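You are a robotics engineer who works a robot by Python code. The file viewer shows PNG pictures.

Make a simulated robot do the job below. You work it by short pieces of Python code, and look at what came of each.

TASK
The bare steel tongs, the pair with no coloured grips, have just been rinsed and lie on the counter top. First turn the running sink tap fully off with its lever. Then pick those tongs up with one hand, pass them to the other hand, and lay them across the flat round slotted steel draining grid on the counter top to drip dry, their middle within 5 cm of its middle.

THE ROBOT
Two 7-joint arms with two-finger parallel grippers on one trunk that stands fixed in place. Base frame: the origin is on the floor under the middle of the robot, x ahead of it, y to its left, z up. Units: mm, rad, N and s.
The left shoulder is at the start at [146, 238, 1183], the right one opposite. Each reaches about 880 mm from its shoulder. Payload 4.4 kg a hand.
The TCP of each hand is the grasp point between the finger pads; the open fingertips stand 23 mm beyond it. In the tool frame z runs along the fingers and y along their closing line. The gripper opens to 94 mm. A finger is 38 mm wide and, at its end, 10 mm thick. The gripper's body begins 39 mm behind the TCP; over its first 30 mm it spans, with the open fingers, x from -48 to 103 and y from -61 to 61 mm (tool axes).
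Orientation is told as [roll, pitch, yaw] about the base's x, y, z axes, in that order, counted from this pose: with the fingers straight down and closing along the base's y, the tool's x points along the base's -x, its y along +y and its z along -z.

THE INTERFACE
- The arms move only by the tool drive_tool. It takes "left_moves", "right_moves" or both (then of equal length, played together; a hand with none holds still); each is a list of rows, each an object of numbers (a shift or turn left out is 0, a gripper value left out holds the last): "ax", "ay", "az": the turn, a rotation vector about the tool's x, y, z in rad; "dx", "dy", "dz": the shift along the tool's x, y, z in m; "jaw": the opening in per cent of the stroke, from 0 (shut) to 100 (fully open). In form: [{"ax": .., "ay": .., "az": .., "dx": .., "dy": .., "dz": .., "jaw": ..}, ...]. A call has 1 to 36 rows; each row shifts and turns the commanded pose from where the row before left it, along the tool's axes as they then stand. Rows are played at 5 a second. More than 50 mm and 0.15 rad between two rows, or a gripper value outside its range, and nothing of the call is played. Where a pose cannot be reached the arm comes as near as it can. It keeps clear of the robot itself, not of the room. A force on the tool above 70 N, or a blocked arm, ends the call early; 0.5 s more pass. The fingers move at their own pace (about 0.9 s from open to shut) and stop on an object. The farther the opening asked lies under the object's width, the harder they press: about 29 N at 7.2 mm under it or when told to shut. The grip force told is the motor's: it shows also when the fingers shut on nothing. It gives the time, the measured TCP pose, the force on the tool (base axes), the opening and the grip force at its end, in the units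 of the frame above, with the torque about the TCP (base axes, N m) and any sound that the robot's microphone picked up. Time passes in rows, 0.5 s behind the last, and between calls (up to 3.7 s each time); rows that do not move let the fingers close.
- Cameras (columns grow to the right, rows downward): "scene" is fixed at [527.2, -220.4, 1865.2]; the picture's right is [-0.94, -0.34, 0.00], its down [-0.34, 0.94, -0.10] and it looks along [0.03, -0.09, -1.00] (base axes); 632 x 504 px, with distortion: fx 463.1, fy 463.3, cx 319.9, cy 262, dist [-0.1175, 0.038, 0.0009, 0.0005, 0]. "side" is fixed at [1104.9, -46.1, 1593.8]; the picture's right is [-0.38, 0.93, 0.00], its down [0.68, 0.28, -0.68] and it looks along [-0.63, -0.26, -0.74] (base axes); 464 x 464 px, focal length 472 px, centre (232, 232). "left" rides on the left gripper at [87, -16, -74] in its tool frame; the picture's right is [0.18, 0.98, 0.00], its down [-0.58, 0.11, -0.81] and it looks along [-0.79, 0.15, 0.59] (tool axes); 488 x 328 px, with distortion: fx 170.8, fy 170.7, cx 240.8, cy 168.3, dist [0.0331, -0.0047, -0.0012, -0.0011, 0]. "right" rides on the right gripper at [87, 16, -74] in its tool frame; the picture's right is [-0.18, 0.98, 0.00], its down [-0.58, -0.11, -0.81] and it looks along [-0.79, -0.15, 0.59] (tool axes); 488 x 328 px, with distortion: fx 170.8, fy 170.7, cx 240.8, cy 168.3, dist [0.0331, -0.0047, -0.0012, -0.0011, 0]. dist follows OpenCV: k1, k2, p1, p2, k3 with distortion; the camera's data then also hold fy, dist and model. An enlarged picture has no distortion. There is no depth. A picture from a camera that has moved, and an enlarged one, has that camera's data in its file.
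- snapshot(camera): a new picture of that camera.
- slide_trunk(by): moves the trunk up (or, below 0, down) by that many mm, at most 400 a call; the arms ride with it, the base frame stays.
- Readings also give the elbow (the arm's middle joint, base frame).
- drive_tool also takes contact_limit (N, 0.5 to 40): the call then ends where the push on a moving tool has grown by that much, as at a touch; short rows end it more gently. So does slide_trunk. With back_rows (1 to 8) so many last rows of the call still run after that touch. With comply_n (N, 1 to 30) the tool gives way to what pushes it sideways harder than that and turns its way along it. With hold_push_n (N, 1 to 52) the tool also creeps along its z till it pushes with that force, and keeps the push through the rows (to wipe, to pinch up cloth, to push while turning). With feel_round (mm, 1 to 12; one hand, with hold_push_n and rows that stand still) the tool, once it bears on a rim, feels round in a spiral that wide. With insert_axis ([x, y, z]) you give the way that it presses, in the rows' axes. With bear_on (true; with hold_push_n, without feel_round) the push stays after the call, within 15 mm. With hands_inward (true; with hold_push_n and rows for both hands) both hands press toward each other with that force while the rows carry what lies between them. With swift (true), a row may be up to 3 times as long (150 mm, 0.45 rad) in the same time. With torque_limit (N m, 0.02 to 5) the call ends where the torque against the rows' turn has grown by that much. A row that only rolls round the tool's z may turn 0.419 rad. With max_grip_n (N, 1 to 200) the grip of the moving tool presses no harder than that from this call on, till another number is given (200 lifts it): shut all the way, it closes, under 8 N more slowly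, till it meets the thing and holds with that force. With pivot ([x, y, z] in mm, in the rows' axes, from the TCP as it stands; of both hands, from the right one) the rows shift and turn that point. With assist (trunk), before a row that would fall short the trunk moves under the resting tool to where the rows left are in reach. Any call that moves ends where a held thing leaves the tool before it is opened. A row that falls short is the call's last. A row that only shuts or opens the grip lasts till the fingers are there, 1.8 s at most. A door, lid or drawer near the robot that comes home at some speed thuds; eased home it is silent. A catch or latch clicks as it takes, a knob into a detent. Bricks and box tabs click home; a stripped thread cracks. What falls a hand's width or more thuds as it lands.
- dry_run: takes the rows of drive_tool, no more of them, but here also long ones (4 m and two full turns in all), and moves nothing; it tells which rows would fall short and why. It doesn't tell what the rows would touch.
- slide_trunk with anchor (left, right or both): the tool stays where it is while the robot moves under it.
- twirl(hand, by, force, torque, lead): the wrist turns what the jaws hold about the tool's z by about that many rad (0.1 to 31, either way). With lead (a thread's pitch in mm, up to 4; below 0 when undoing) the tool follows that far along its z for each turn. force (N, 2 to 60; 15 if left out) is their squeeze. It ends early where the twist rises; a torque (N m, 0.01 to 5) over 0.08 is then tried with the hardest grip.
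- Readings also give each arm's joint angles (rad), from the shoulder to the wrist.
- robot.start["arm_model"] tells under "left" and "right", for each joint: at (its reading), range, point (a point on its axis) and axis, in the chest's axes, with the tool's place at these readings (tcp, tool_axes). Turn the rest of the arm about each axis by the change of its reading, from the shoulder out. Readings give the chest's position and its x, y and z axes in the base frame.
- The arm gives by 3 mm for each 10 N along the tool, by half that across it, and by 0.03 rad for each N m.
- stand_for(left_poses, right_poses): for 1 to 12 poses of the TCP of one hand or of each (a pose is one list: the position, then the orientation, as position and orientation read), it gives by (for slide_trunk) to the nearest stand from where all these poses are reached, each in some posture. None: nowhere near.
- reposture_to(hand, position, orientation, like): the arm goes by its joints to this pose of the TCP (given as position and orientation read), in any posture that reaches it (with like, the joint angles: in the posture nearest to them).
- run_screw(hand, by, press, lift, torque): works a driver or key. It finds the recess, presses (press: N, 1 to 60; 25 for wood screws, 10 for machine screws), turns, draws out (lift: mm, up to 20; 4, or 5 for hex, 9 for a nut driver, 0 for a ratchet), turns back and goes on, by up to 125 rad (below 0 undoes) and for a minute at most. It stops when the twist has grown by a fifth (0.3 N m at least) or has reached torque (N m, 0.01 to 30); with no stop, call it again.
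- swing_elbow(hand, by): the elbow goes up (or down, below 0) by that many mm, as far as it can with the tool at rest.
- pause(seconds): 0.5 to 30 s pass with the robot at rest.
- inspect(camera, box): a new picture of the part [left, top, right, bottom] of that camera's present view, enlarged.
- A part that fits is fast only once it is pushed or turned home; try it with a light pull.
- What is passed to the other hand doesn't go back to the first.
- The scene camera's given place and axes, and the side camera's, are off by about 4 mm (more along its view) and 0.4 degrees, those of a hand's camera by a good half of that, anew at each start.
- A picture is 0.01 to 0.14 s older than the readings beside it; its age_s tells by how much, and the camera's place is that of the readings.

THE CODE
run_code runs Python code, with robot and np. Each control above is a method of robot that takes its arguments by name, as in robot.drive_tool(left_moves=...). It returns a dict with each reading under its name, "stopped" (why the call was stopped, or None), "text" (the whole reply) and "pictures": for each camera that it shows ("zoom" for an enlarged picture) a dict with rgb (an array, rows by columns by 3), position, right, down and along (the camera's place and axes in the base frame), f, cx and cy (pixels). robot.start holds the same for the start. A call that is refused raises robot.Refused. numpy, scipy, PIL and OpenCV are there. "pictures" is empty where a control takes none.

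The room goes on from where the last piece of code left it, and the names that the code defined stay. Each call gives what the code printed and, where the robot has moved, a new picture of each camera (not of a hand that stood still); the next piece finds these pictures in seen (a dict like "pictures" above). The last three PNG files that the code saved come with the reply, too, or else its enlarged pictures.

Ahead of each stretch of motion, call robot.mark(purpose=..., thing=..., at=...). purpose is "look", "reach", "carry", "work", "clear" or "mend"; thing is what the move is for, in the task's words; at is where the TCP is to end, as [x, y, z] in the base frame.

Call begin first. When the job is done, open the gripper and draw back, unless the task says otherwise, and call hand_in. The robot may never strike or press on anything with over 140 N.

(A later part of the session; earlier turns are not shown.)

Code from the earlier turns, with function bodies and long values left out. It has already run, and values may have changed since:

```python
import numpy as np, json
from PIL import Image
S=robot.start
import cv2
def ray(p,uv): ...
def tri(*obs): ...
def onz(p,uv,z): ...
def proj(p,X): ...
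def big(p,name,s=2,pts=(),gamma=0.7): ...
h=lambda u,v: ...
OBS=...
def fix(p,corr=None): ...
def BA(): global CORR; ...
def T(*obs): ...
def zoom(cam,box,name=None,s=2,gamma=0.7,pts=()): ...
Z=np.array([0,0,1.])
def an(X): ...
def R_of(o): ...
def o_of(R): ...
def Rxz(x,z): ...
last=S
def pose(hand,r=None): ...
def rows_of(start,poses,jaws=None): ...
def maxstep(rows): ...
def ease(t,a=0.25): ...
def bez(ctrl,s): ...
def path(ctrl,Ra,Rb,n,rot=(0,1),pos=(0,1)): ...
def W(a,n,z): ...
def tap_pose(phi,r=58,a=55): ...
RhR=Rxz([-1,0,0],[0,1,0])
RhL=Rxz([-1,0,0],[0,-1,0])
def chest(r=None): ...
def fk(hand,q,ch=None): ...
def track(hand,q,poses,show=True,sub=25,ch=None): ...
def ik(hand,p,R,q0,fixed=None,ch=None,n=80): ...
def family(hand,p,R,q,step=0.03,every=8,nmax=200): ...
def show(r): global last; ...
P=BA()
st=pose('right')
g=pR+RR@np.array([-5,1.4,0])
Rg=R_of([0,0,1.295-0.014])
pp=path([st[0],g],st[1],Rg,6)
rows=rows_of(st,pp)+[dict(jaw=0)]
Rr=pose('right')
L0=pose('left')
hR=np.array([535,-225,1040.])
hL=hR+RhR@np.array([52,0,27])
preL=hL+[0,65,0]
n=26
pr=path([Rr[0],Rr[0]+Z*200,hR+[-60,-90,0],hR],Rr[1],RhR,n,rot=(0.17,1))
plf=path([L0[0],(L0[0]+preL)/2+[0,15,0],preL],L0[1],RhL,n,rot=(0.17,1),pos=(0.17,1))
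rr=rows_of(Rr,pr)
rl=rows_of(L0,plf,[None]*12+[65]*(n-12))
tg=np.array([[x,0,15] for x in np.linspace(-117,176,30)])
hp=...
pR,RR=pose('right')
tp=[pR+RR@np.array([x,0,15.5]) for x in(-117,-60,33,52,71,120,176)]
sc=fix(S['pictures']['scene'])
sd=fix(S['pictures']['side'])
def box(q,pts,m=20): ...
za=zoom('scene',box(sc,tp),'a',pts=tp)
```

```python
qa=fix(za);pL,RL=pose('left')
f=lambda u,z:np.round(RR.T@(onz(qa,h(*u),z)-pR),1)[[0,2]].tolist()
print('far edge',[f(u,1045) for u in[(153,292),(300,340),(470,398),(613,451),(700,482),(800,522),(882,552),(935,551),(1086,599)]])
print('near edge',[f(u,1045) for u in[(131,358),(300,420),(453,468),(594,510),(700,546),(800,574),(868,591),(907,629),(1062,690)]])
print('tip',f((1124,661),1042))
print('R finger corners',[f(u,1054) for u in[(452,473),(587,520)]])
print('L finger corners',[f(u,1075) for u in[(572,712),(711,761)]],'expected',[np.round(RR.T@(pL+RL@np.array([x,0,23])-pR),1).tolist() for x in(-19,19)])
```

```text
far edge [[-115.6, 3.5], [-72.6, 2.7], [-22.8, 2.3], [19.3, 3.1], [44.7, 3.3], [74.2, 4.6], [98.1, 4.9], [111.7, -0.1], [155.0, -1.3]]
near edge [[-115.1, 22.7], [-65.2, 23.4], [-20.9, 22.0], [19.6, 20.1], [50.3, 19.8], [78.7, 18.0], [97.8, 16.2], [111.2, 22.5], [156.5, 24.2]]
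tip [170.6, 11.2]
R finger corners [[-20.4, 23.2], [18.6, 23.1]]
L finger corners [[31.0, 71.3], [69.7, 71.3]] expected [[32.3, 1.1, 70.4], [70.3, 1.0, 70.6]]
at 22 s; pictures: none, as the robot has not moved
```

```python
hL=pR+RR@np.array([50.5,0,26]);RhL2=RR@np.diag([1.,-1,-1])
st=pose('left')
pp=path([st[0],hL],st[1],RhL2,7)
rows=rows_of(st,pp)+[dict(jaw=0)]
print(robot.dry_run(left_moves=rows)['text'])
robot.mark(purpose='reach',thing='bare steel tongs',at=[float(x) for x in hL])
r=show(robot.drive_tool(left_moves=rows))
za=zoom('scene',box(sc,tp),'a');zb=zoom('side',box(sd,tp),'b');zc=zoom('left',[90,0,390,220],'c')
```

```text
every row is in reach
t 24.7 stopped None
  left [483.5, -199.7, 1038.5] [-1.571, 0.006, 0.007] F [0.1, 0.6, -1.1] T [-0.01, 0.03, 0.01] w 20.3 gf 28.9 
    q [0.911, 0.213, -0.766, 1.923, 1.204, -0.604, 1.143] el [377.8, 255.5, 882.2]
  right [534.9, -225.0, 1039.6] [1.571, 0.004, 0.006] F [0.0, -1.4, 1.5] T [0.07, 0.02, 0.02] w 21.5 gf 29.2 
    q [0.447, 0.944, -0.099, 1.972, 2.409, -1.075, 0.353] el [232.7, -531.1, 952.0]
{"left joints allow a turn about the tool's z of": [6.283, -1.047], 'chest position': [99.2, 0.2, 1173.7]}
at 25 s; pictures: scene, left, side, a.png, b.png, c.png
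```

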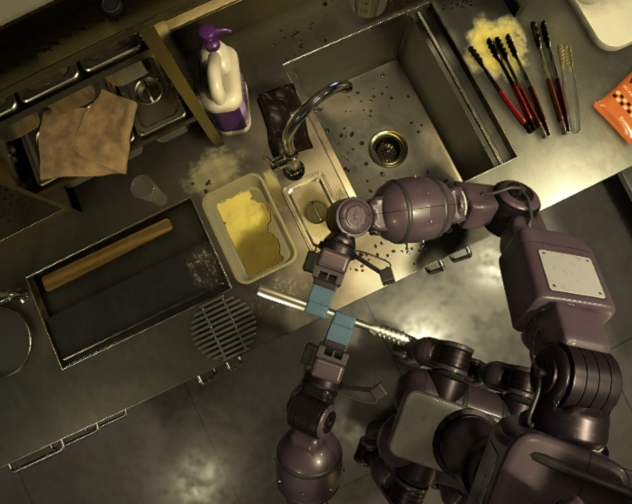

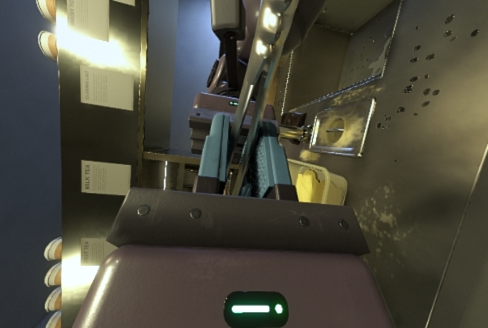

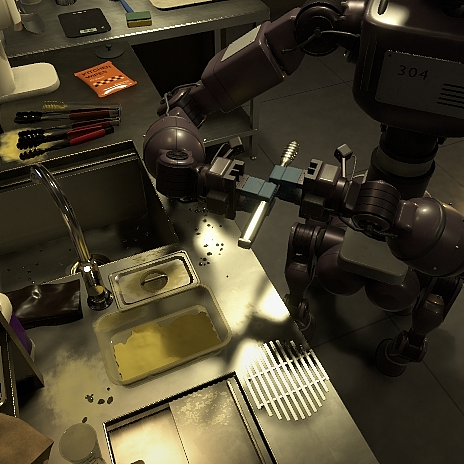

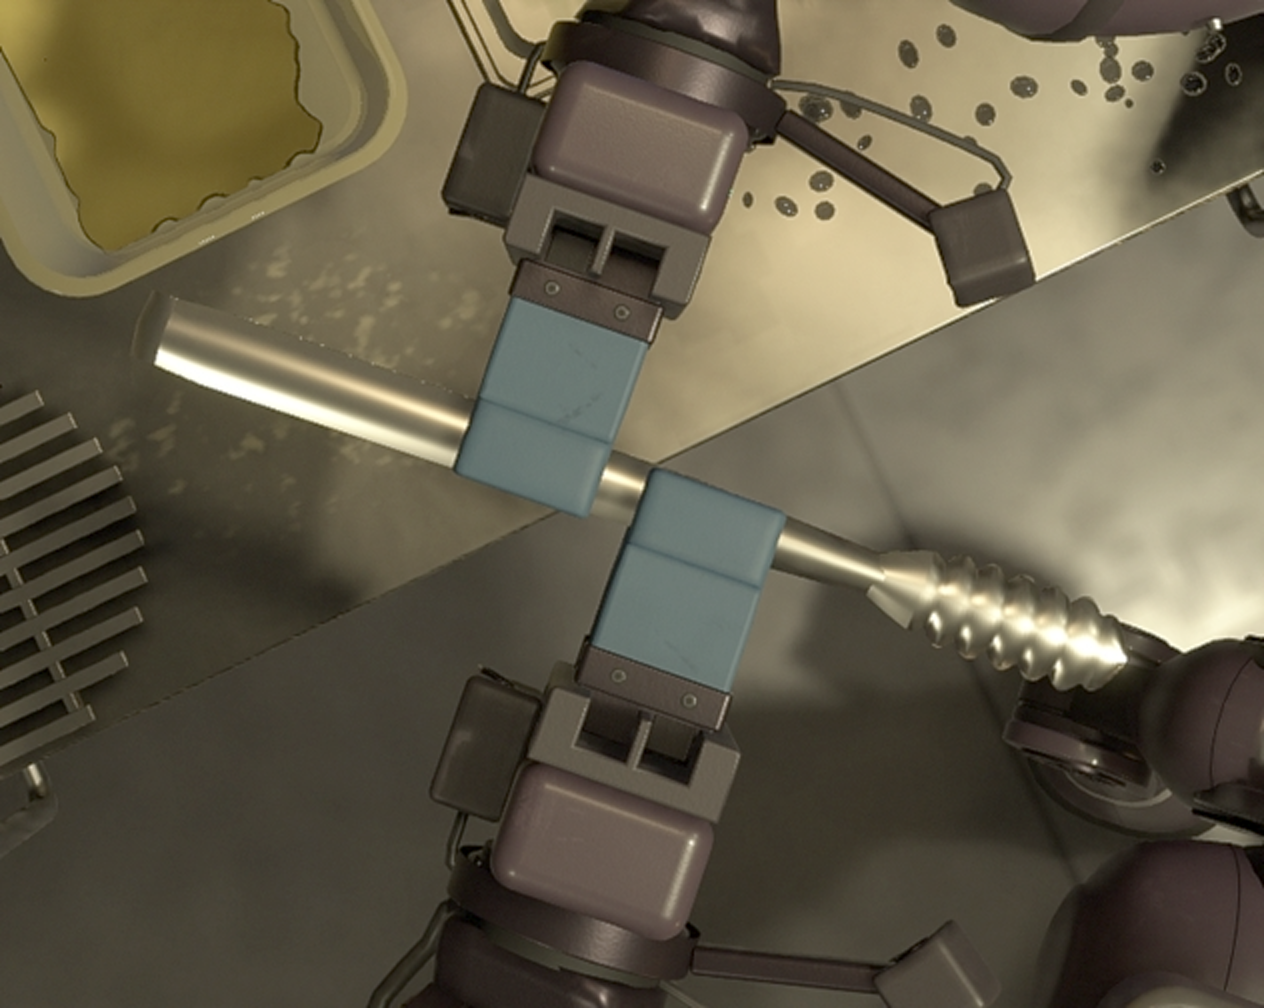

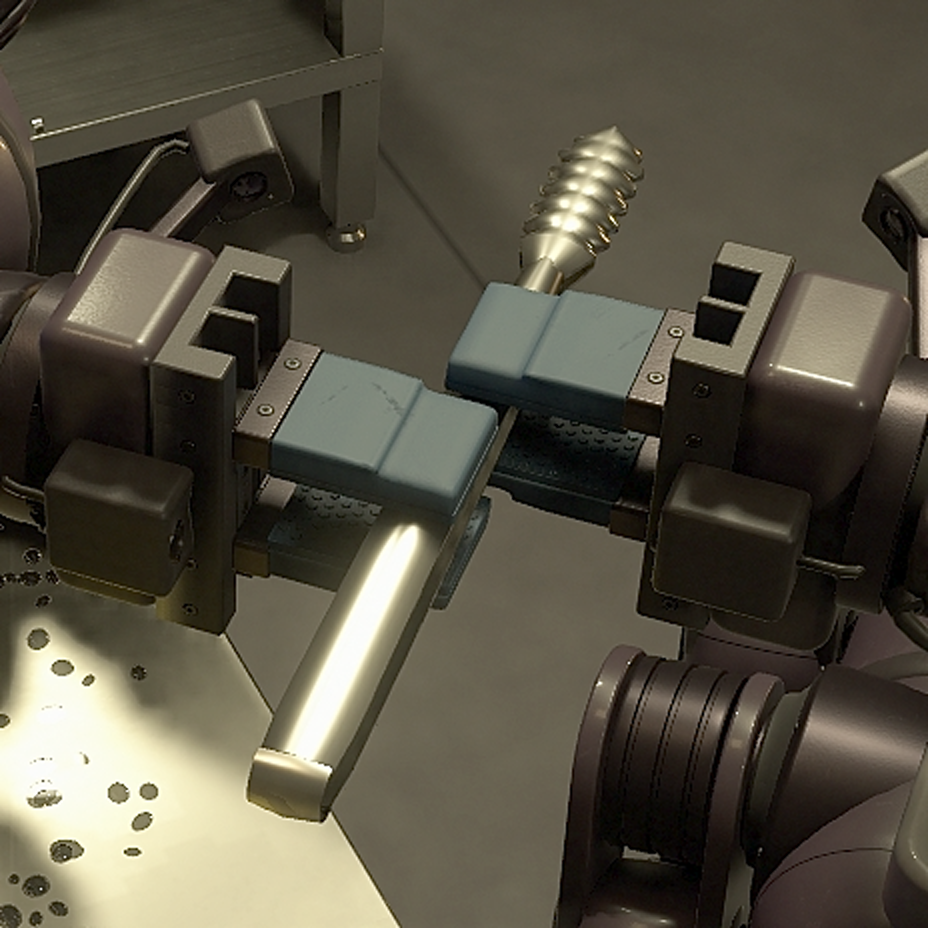

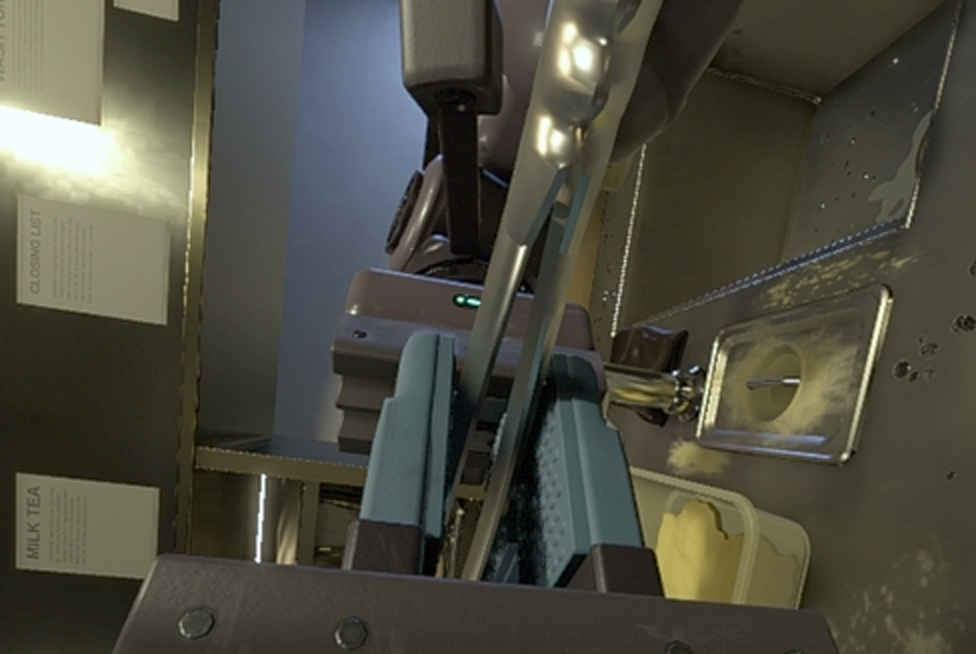

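```python
G=np.mean([P['g%d'%i] for i in (1,2,3,4)],0)
Rpl=R_of([0,0,np.radians(17)])
pl=G+Rpl@np.array([29,0,-24.]);hovL=pl+Z*22
L0=pose('left');Rr=pose('right')
pc=path([L0[0],L0[0]+[60,70,0],hovL+[-5,0,130],hovL],L0[1],Rpl,22,rot=(0,0.86))
rl=rows_of(L0,pc);print(G,pl,maxstep(rl))
ok=True
for p,R in pc:
    Tw=p+np.array([[x,0,23] for x in np.linspace(-166,122,30)])@R.T
    c=np.array([an(X) for X in Tw]);over=(c[:,0]>55)&(c[:,0]<245)&(c[:,1]>-230)
    if over.any() and c[over,2].min()<885: ok=False
    if c[:,2].min()<825: ok=False
d=robot.dry_run(left_moves=rl)['text'];print(ok,d)
back=np.array([500,-335,1045.])
pb=path([Rr[0],Rr[0]+[0,-60,0],back],Rr[1],Rr[1],7)
robot.mark(purpose='clear',thing='bare steel tongs',at=[float(x) for x in back])
r=show(robot.drive_tool(right_moves=[dict(jaw=65)]+rows_of(Rr,pb,[100]*7)))
if ok and d.startswith('every') and r['stopped'] is None and r['left_width']>15:
    robot.mark(purpose='carry',thing='bare steel tongs',at=[float(x) for x in pl])
    r=show(robot.drive_tool(left_moves=rl))
    pL,RL=pose('left')
    tp=[pL+RL@np.array([x,0,13.5]) for x in(-165,-100,60,121)]+[P['g%d'%i] for i in (1,2,3,4)]
    za=zoom('scene',box(sc,tp),'a',pts=tp);zb=zoom('side',box(sd,tp),'b',pts=tp);zc=zoom('left',[60,0,420,240],'c',pts=tp)
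```

```text
[723.679 -98.921 812.019] [ 695.946 -107.4    836.019] (np.float64(19.821040513763368), np.float64(0.11212014013855823))
True every row is in reach
t 27.4 stopped None
  left [483.2, -201.0, 1040.6] [-1.572, 0.006, 0.008] F [-0.3, 0.2, -1.1] T [0.03, -0.02, 0.05] w 20.3 gf 28.6 
    q [0.92, 0.22, -0.775, 1.925, 1.204, -0.593, 1.154] el [378.1, 255.3, 882.4]
  right [499.5, -337.1, 1043.0] [1.571, 0.004, 0.004] F [-0.2, 0.2, -0.9] T [0.0, 0.01, -0.04] w 93.6 gf 0.1 
    q [0.237, 0.99, 0.176, 1.901, 2.531, -1.33, 0.295] el [166.6, -554.4, 961.1]
{"right joints allow a turn about the tool's z of": [2.967, -3.84], 'chest position': [99.0, 0.3, 1173.6]}
t 32.2 stopped None
  left [697.2, -108.9, 859.3] [-0.002, -0.005, 0.294] F [0.8, 0.4, -0.2] T [0.0, 0.03, 0.02] w 20.3 gf 28.9 
    q [1.508, 0.173, -1.098, 0.939, 1.148, -1.513, 1.314] el [490.2, 166.9, 1053.8]
  right [499.7, -336.6, 1042.9] [1.571, 0.004, 0.006] F [0.4, -0.3, -0.2] T [0.02, 0.0, 0.01] w 93.6 gf 0.0 
    q [0.237, 0.99, 0.176, 1.902, 2.531, -1.33, 0.297] el [166.6, -554.4, 961.1]
{"left joints allow a turn about the tool's z of": [4.363, -1.745], 'chest position': [99.4, 0.2, 1173.4]}
at 32 s; pictures: scene, right, left, side, a.png, b.png, c.png
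```

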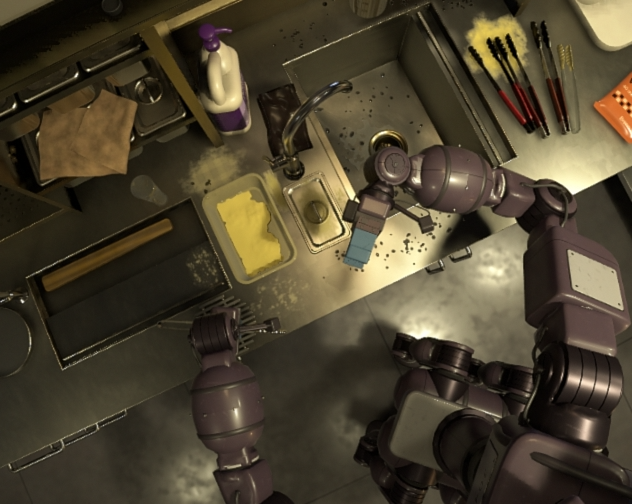

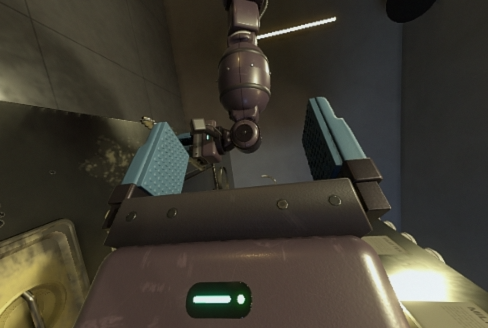

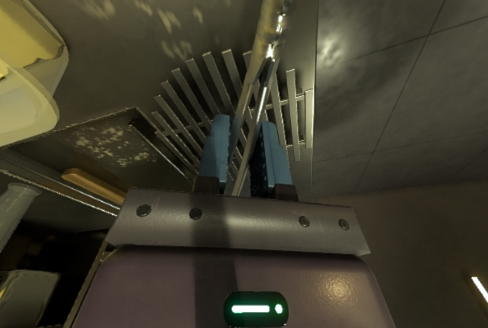

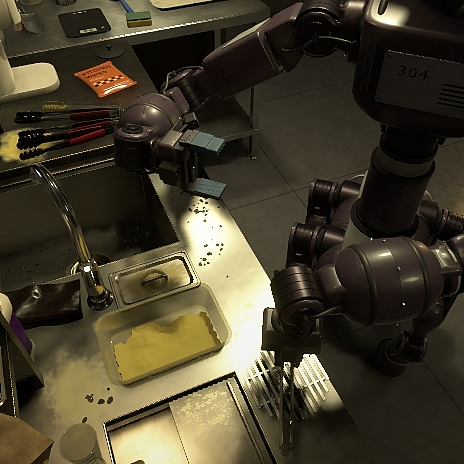

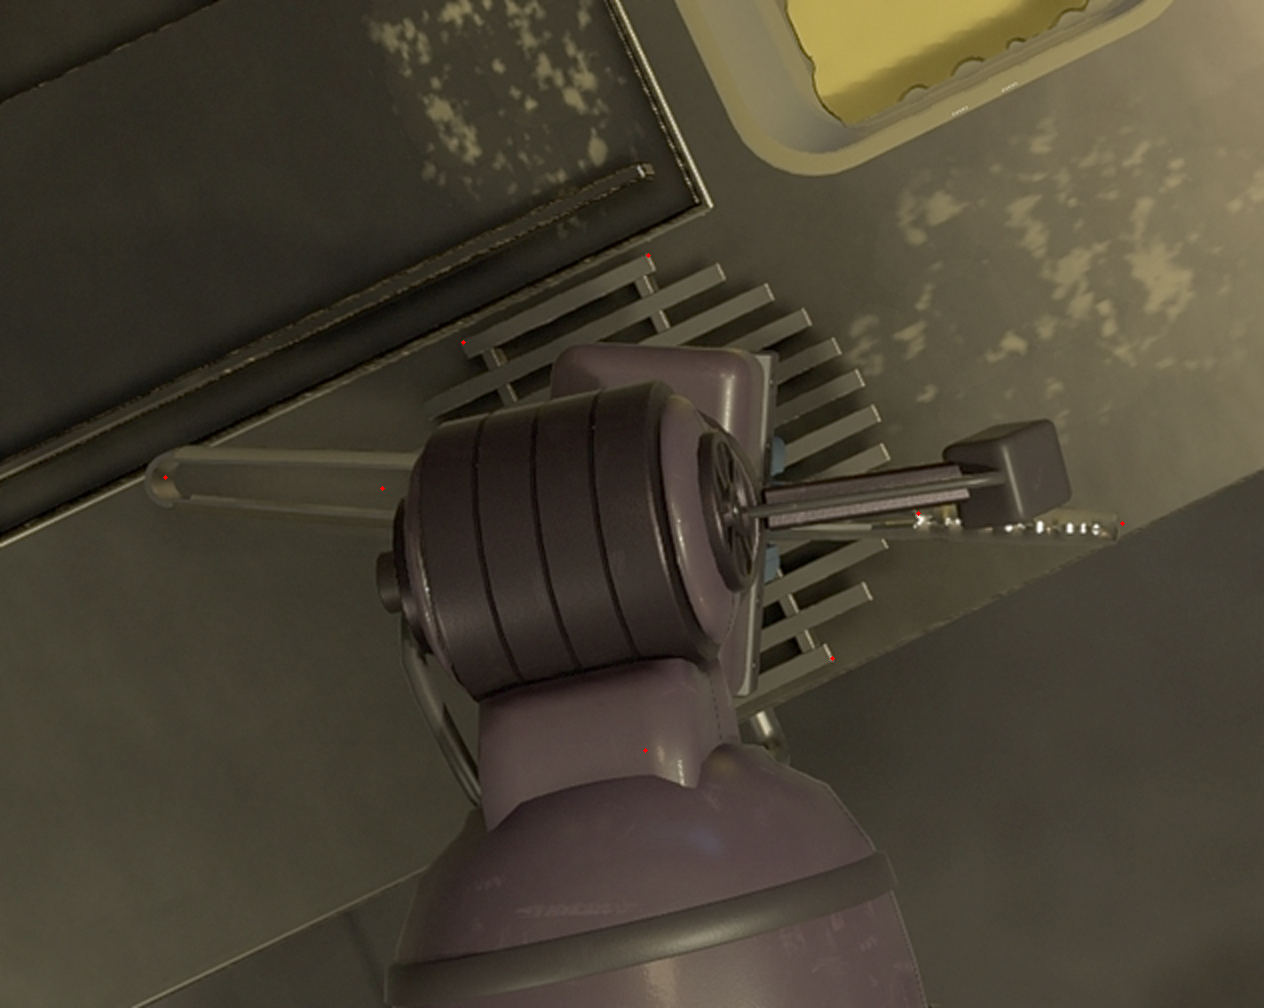

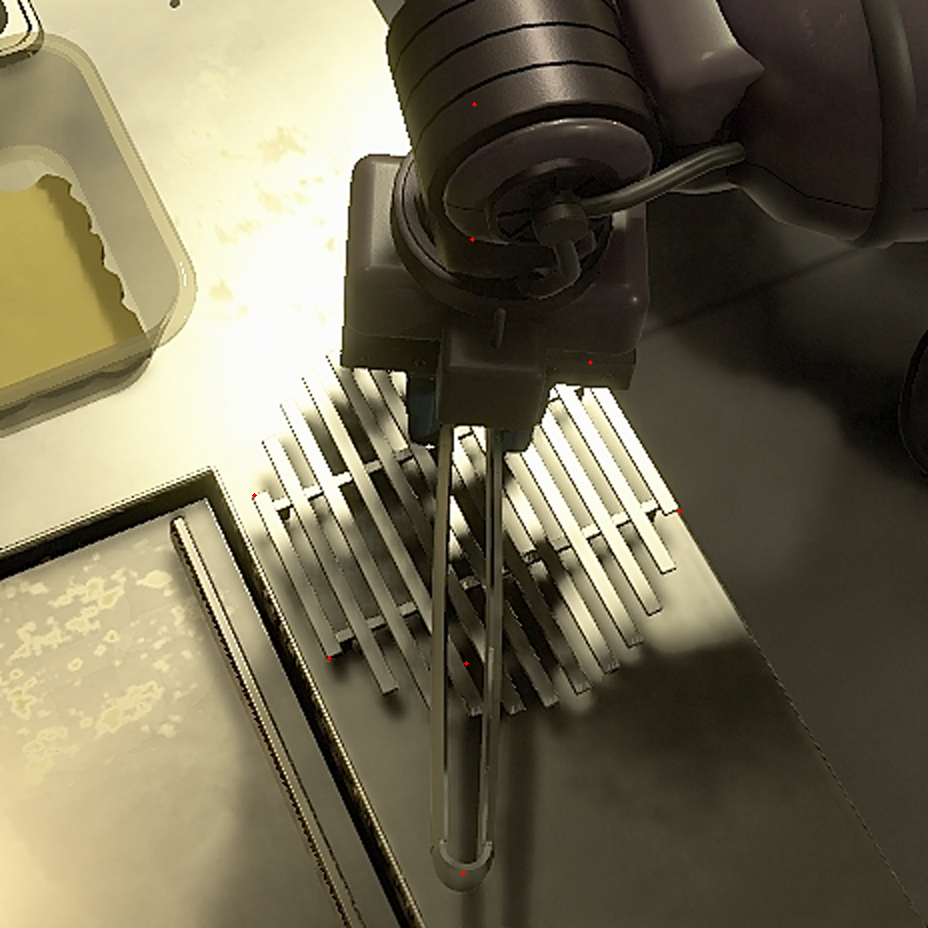

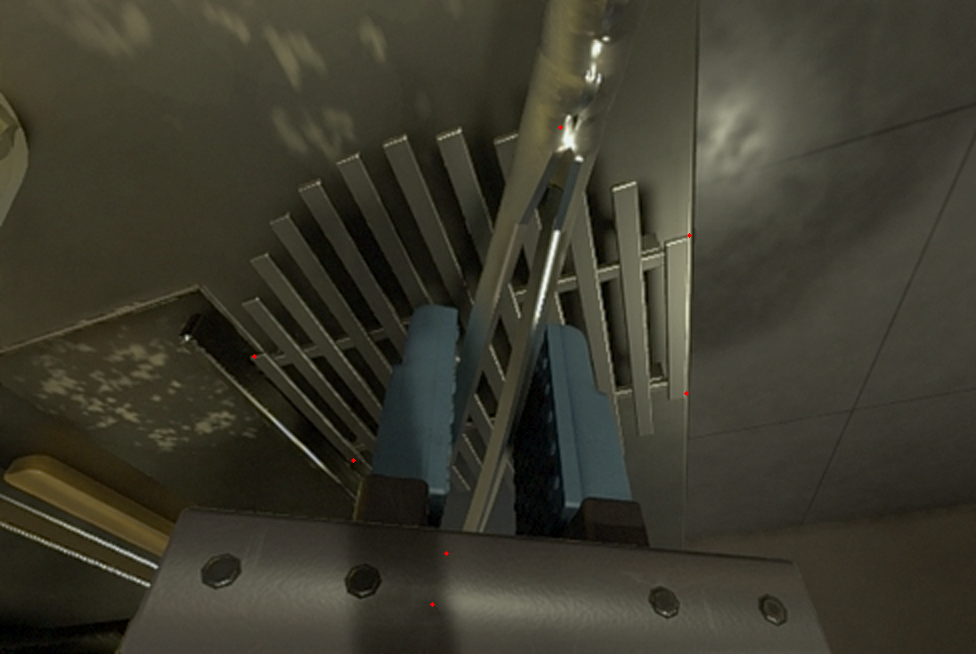

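```python
st=pose('left')
zs=[854,849,844,840,837.5,836,835,834,833]
pp=[(np.array([pl[0],pl[1],z]),Rpl) for z in zs]
r=show(robot.drive_tool(left_moves=rows_of(st,pp),contact_limit=3))
zb=zoom('side',box(sd,tp),'b');zc=zoom('left',[60,0,420,240],'c')
```

```text
t 34.0 stopped stopped in row 6 (left hand): the force on the tool changed by as much as was asked; the commanded pose now lies on the row's line, as far along as the tool got
  left [695.8, -106.6, 840.4] [-0.002, 0.004, 0.292] F [-0.9, 0.0, 0.9] T [-0.04, 0.07, 0.02] w 20.3 gf 29.1 
    q [1.484, 0.161, -1.101, 0.909, 1.138, -1.491, 1.295] el [487.0, 166.9, 1044.3]
  right [499.6, -336.6, 1042.8] [1.571, 0.004, 0.006] F [-0.3, 0.4, -0.9] T [0.0, -0.01, 0.04] w 93.6 gf 0.0 
    q [0.237, 0.99, 0.176, 1.902, 2.531, -1.33, 0.297] el [168.1, -559.0, 962.7]
{"left joints allow a turn about the tool's z of": [4.363, -1.745], 'chest position': [99.4, 0.2, 1173.4], 'stopped in row 6 (left hand)': "the force on the tool changed by as much as was asked; the commanded pose now lies on the row's line, as far along as the tool got"}
at 34 s; pictures: scene, left, side, b.png, c.png
```

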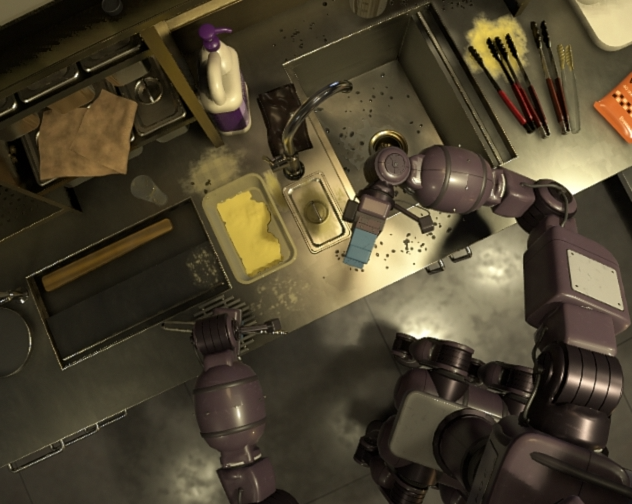

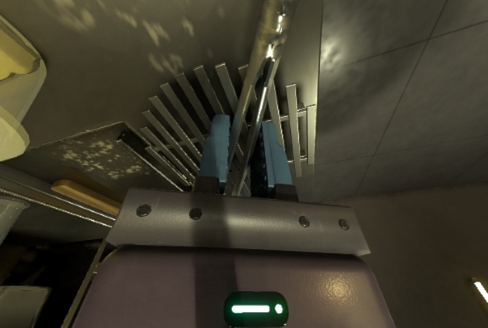

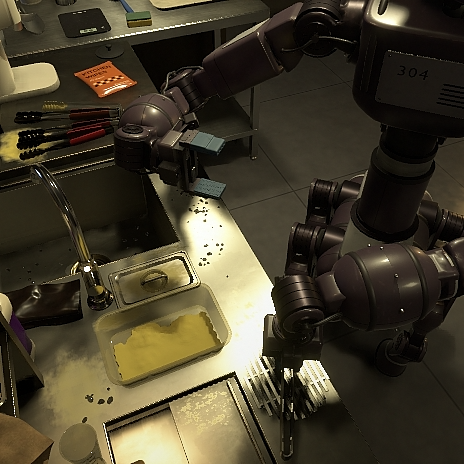

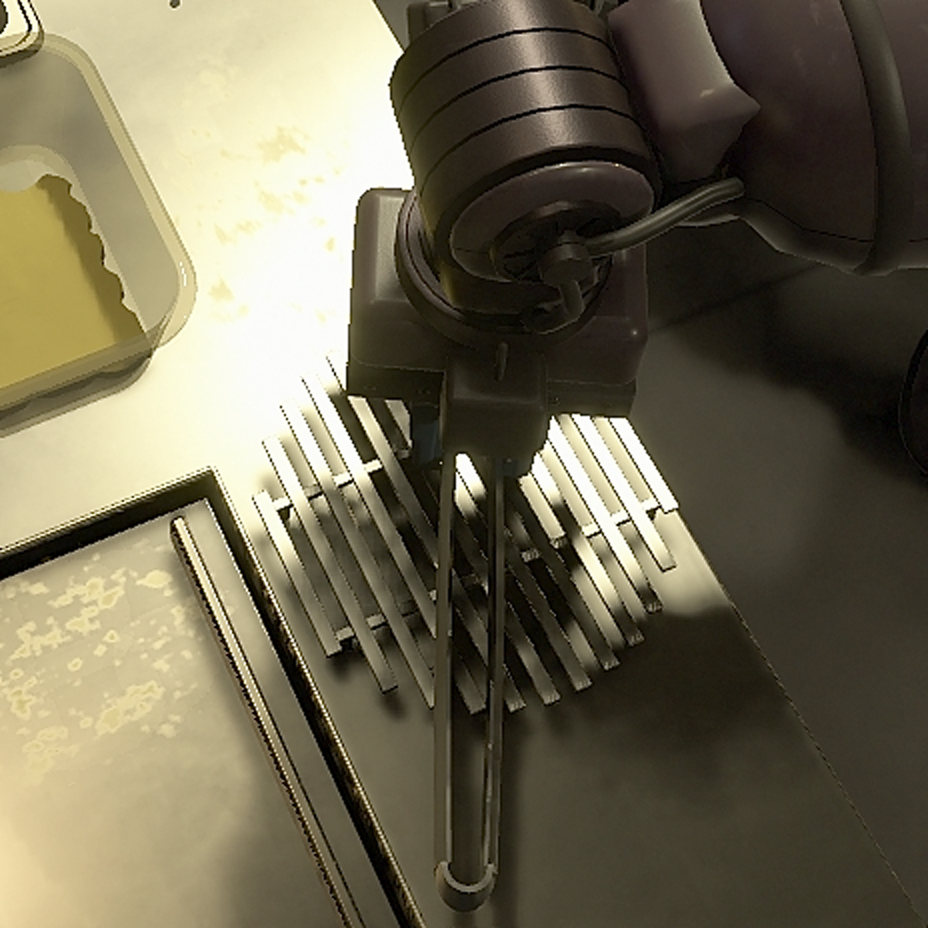

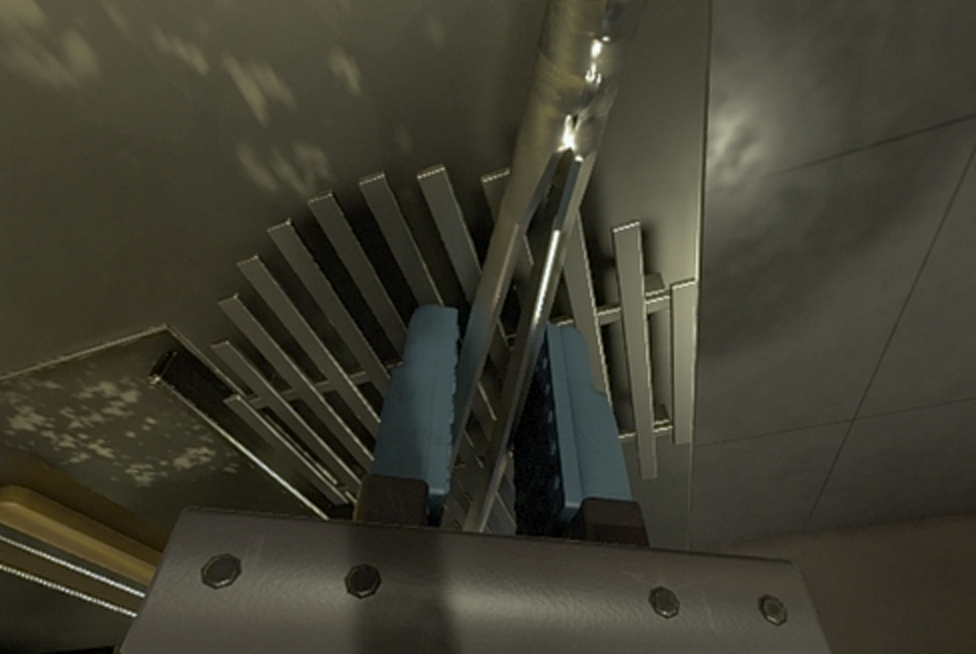

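```python
zc2=zc
OBS['g1'].append((zc2,h(696,280)));OBS['g2'].append((zc2,h(691,443)));OBS['g3'].append((zc2,h(224,401)));OBS['trayc'].append((zc2,h(166,325)))
P=BA()
for k in('g1','g2','g3','g4','trayc','d5'):print(k,P[k])
pL,RL=pose('left');q=fix(zc2)
for y in(-10.2,10.2): print('finger',(proj(q,pL+RL@np.array([19,y,22]))+.5)*2-.5)
for u in[(418,172),(443,165),(482,176),(509,169)]: print('slat end in tool',RL.T@(onz(q,h(*u),P['g1'][2])-pL))
qr=fix({**robot.snapshot(camera='right')['pictures']['right'],'cam':'right'})
zr=zoom('right',box(qr,[pL+RL@np.array([x,0,23]) for x in(-165,121)],10),'a')
zs_=zoom('scene',[225,305,290,360],'b')
```

```text
cam sigmas [[-0.247 -0.129 -0.023 -0.091 -1.397  1.089]
 [-0.267 -0.31  -0.719  0.272  0.311  0.565]
 [ 1.797  1.124  0.287 -1.292  1.099  0.249]
 [ 0.56  -1.225  0.309  0.038 -0.758 -0.388]]
rms 0.3788129174476489 1.8194105053680993
g1 [653.63  -73.131 812.904]
g2 [698.29  -28.119 813.387]
g3 [ 750.067 -169.771  814.007]
g4 [ 794.908 -125.336  813.205]
trayc [ 739.535 -189.639  801.787]
d5 [ 415.717 -395.881  798.853]
finger [462.172 298.383]
finger [546.552 312.12 ]
slat end in tool [ 42.154 -22.546  27.71 ]
slat end in tool [ 44.352 -17.823  27.709]
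slat end in tool [43.799 -9.969 27.691]
slat end in tool [46.066 -4.971 27.69 ]
at 34 s; pictures: a.png, b.png
```

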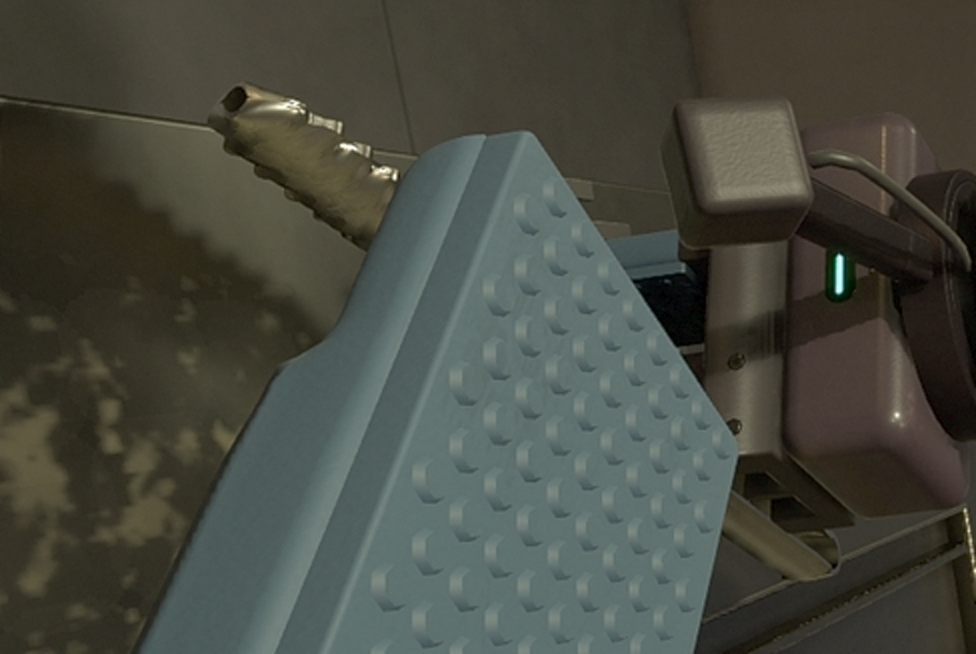

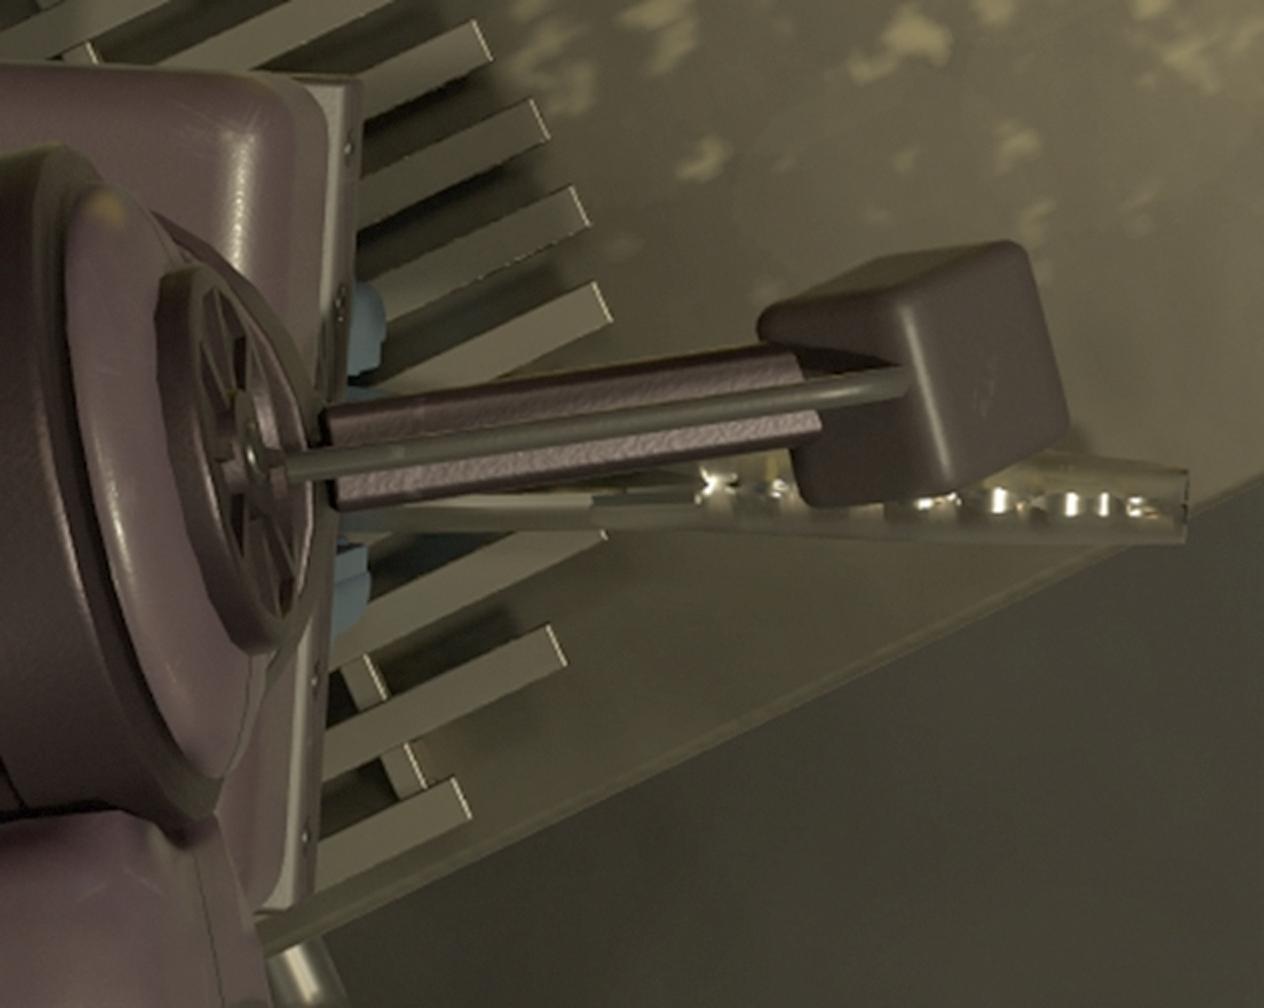

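```python
st=pose('left')
endL=np.array([625,-20,1000.])
pp=path([st[0],st[0]+Z*130,endL],st[1],st[1],11)
rows=[dict(jaw=60)]+rows_of(st,pp,[None]*2+[100]*9)
print(maxstep(rows[1:]),robot.dry_run(left_moves=rows)['text'])
robot.mark(purpose='clear',thing='bare steel tongs',at=[float(x) for x in endL])
r=show(robot.drive_tool(left_moves=rows))
za=zoom('scene',[150,270,310,390],'a',pts=[G]);zb=zoom('side',[205,300,369,464],'b',pts=[G]);zc=zoom('scene',[250,70,390,210],'c')
```

```text
(np.float64(25.74810581783703), np.float64(1.7169146563369362e-17)) every row is in reach
t 37.3 stopped None
  left [625.2, -19.8, 1000.4] [-0.002, 0.004, 0.294] F [0.2, 0.5, -0.1] T [0.0, 0.01, -0.03] w 93.8 gf 0.0 
    q [1.524, 0.543, -1.005, 1.604, 1.344, -1.768, 1.6] el [505.4, 300.8, 1100.3]
  right [499.6, -334.4, 1041.7] [1.571, 0.004, 0.006] F [-0.5, 0.9, 0.1] T [0.03, 0.0, 0.06] w 93.6 gf 0.0 
    q [0.237, 0.988, 0.173, 1.901, 2.529, -1.33, 0.295] el [168.3, -554.8, 962.9]
{"left joints allow a turn about the tool's z of": [4.538, -1.396], 'chest position': [99.4, 0.2, 1175.4]}
at 37 s; pictures: scene, left, side, a.png, b.png, c.png
```

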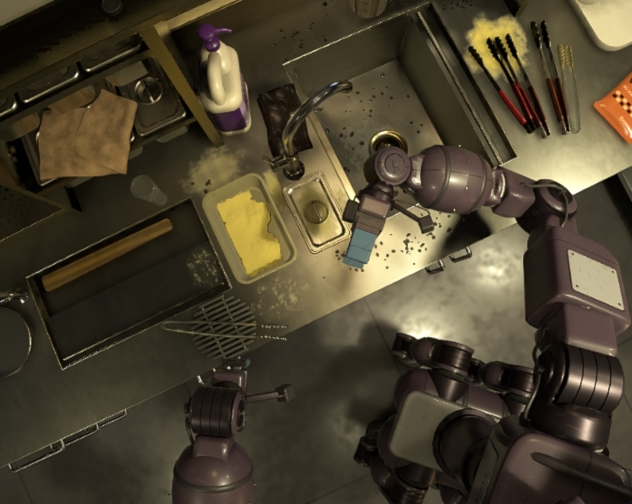

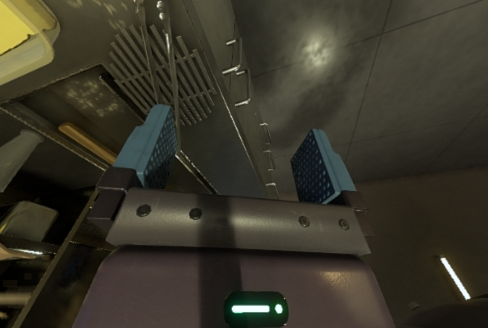

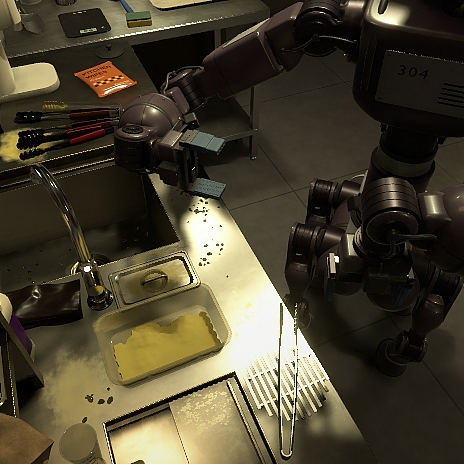

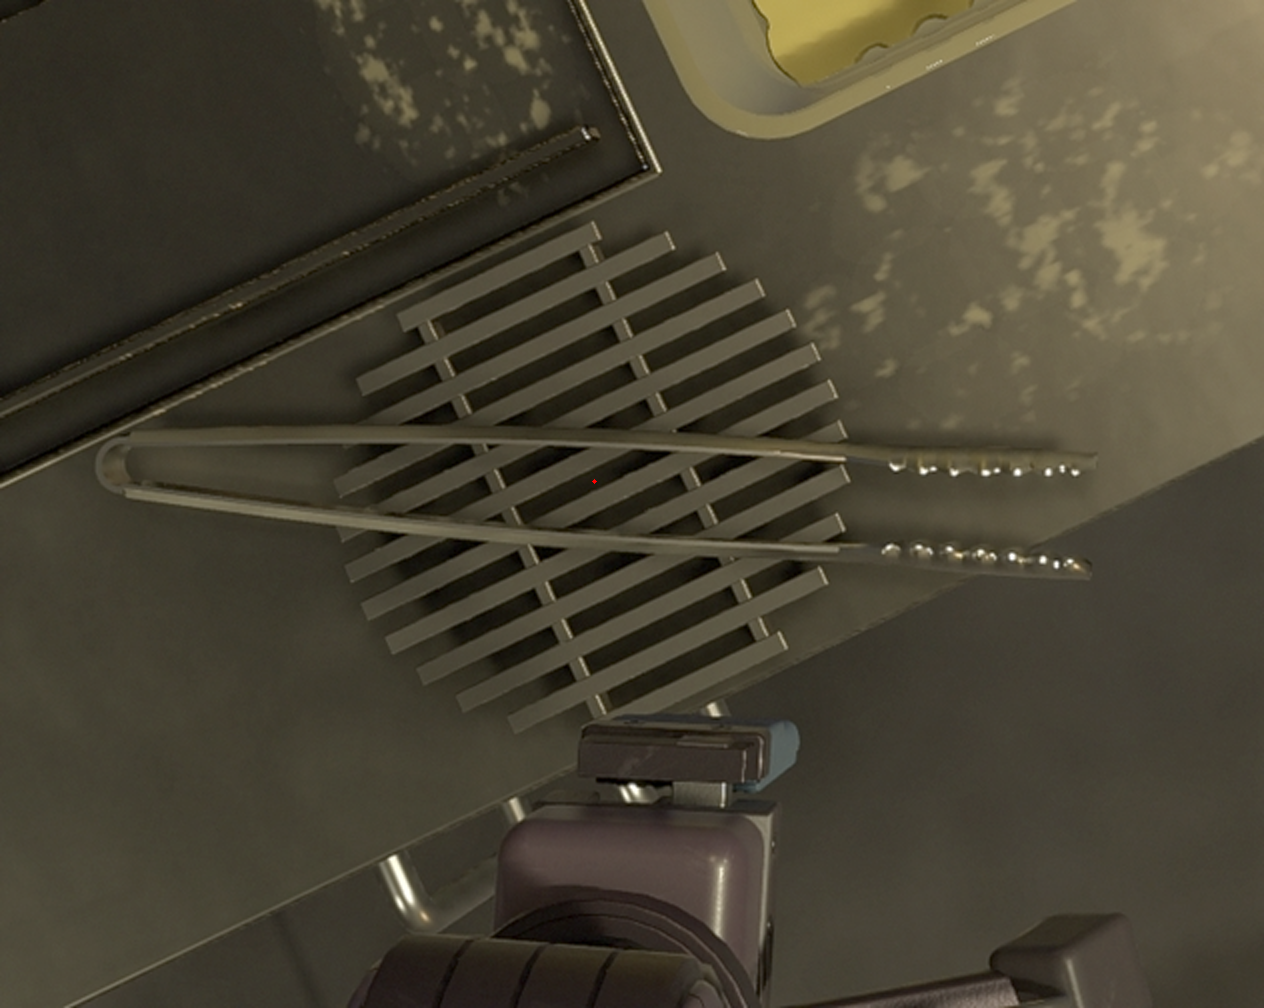

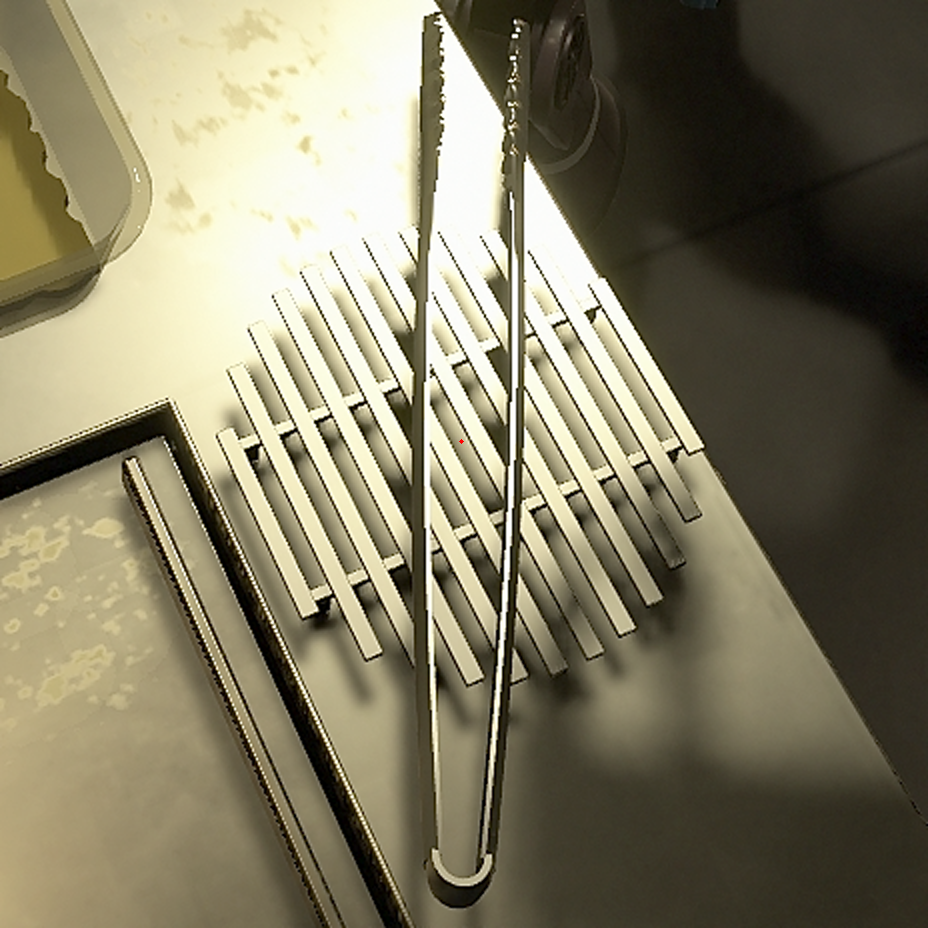

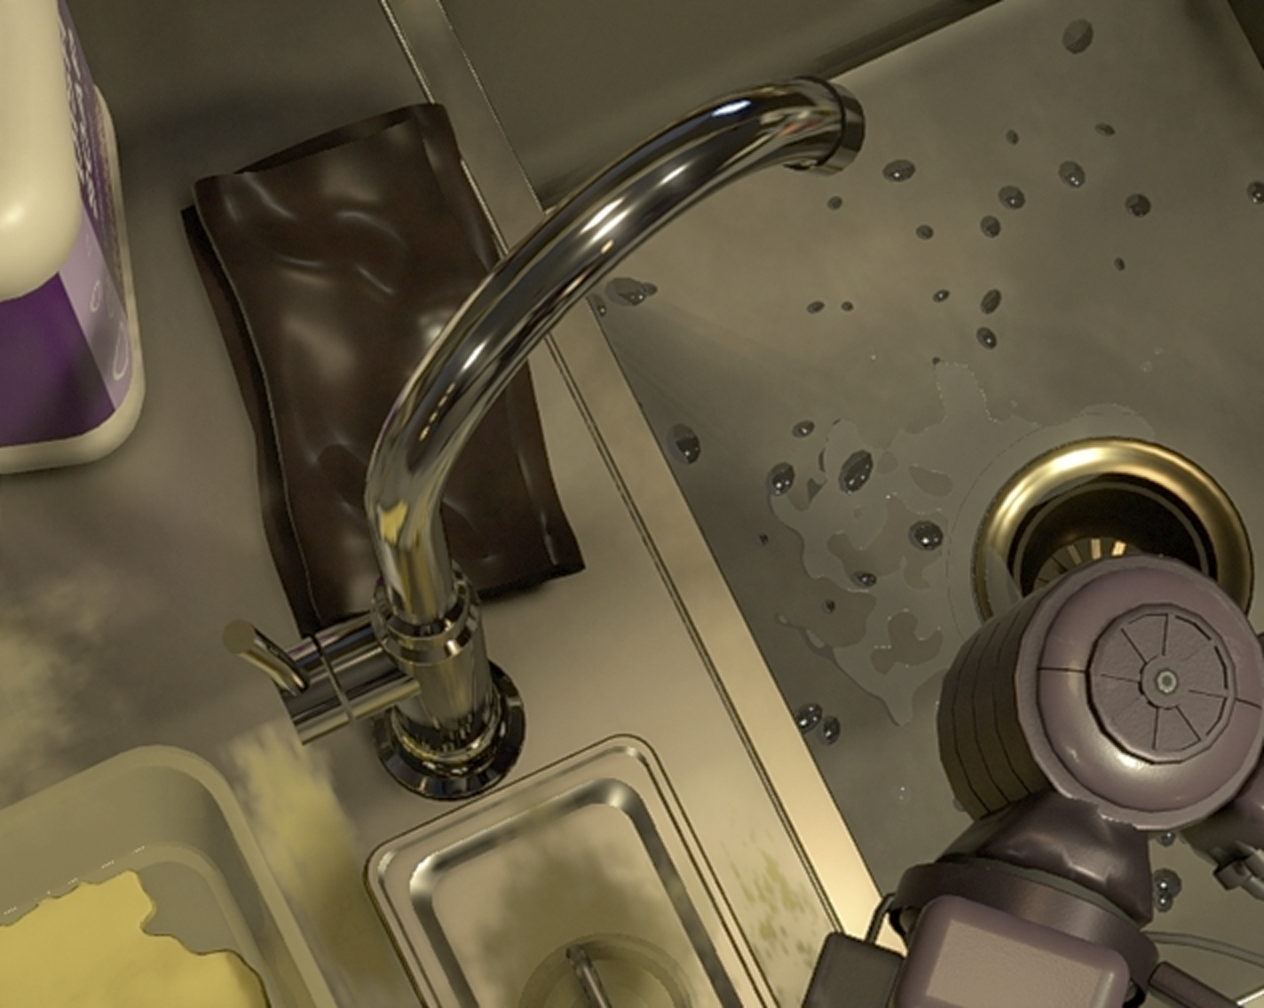

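```python
G=np.mean([P['g%d'%i] for i in (1,2,3,4)],0)
hi_,e1=T((za,h(96,463)),(zb,h(461,887)));t1,e2=T((za,h(1095,461)),(zb,h(433,13)));t2,e3=T((za,h(1088,568)),(zb,h(521,19)))
mid=(hi_+(t1+t2)/2)/2;print(hi_,t1,t2,e1,e2,e3,'offset mm',np.linalg.norm((mid-G)[:2]))
now=robot.snapshot(camera='scene')['pictures']['scene']['rgb']
d=np.abs(now.astype(int)-S['pictures']['scene']['rgb']).max(2)
Image.fromarray(cv2.resize(np.clip(d*4,0,255).astype(np.uint8),None,fx=2,fy=2)).save('diff.png')
```

```text
[856.23  -58.689 834.743] [ 586.148 -154.338  828.132] [ 577.698 -125.268  829.041] [0.1, 0.1] [0.2, 0.2] [0.1, 0.1] offset mm 5.149835760291319
at 37 s; pictures: diff.png
```

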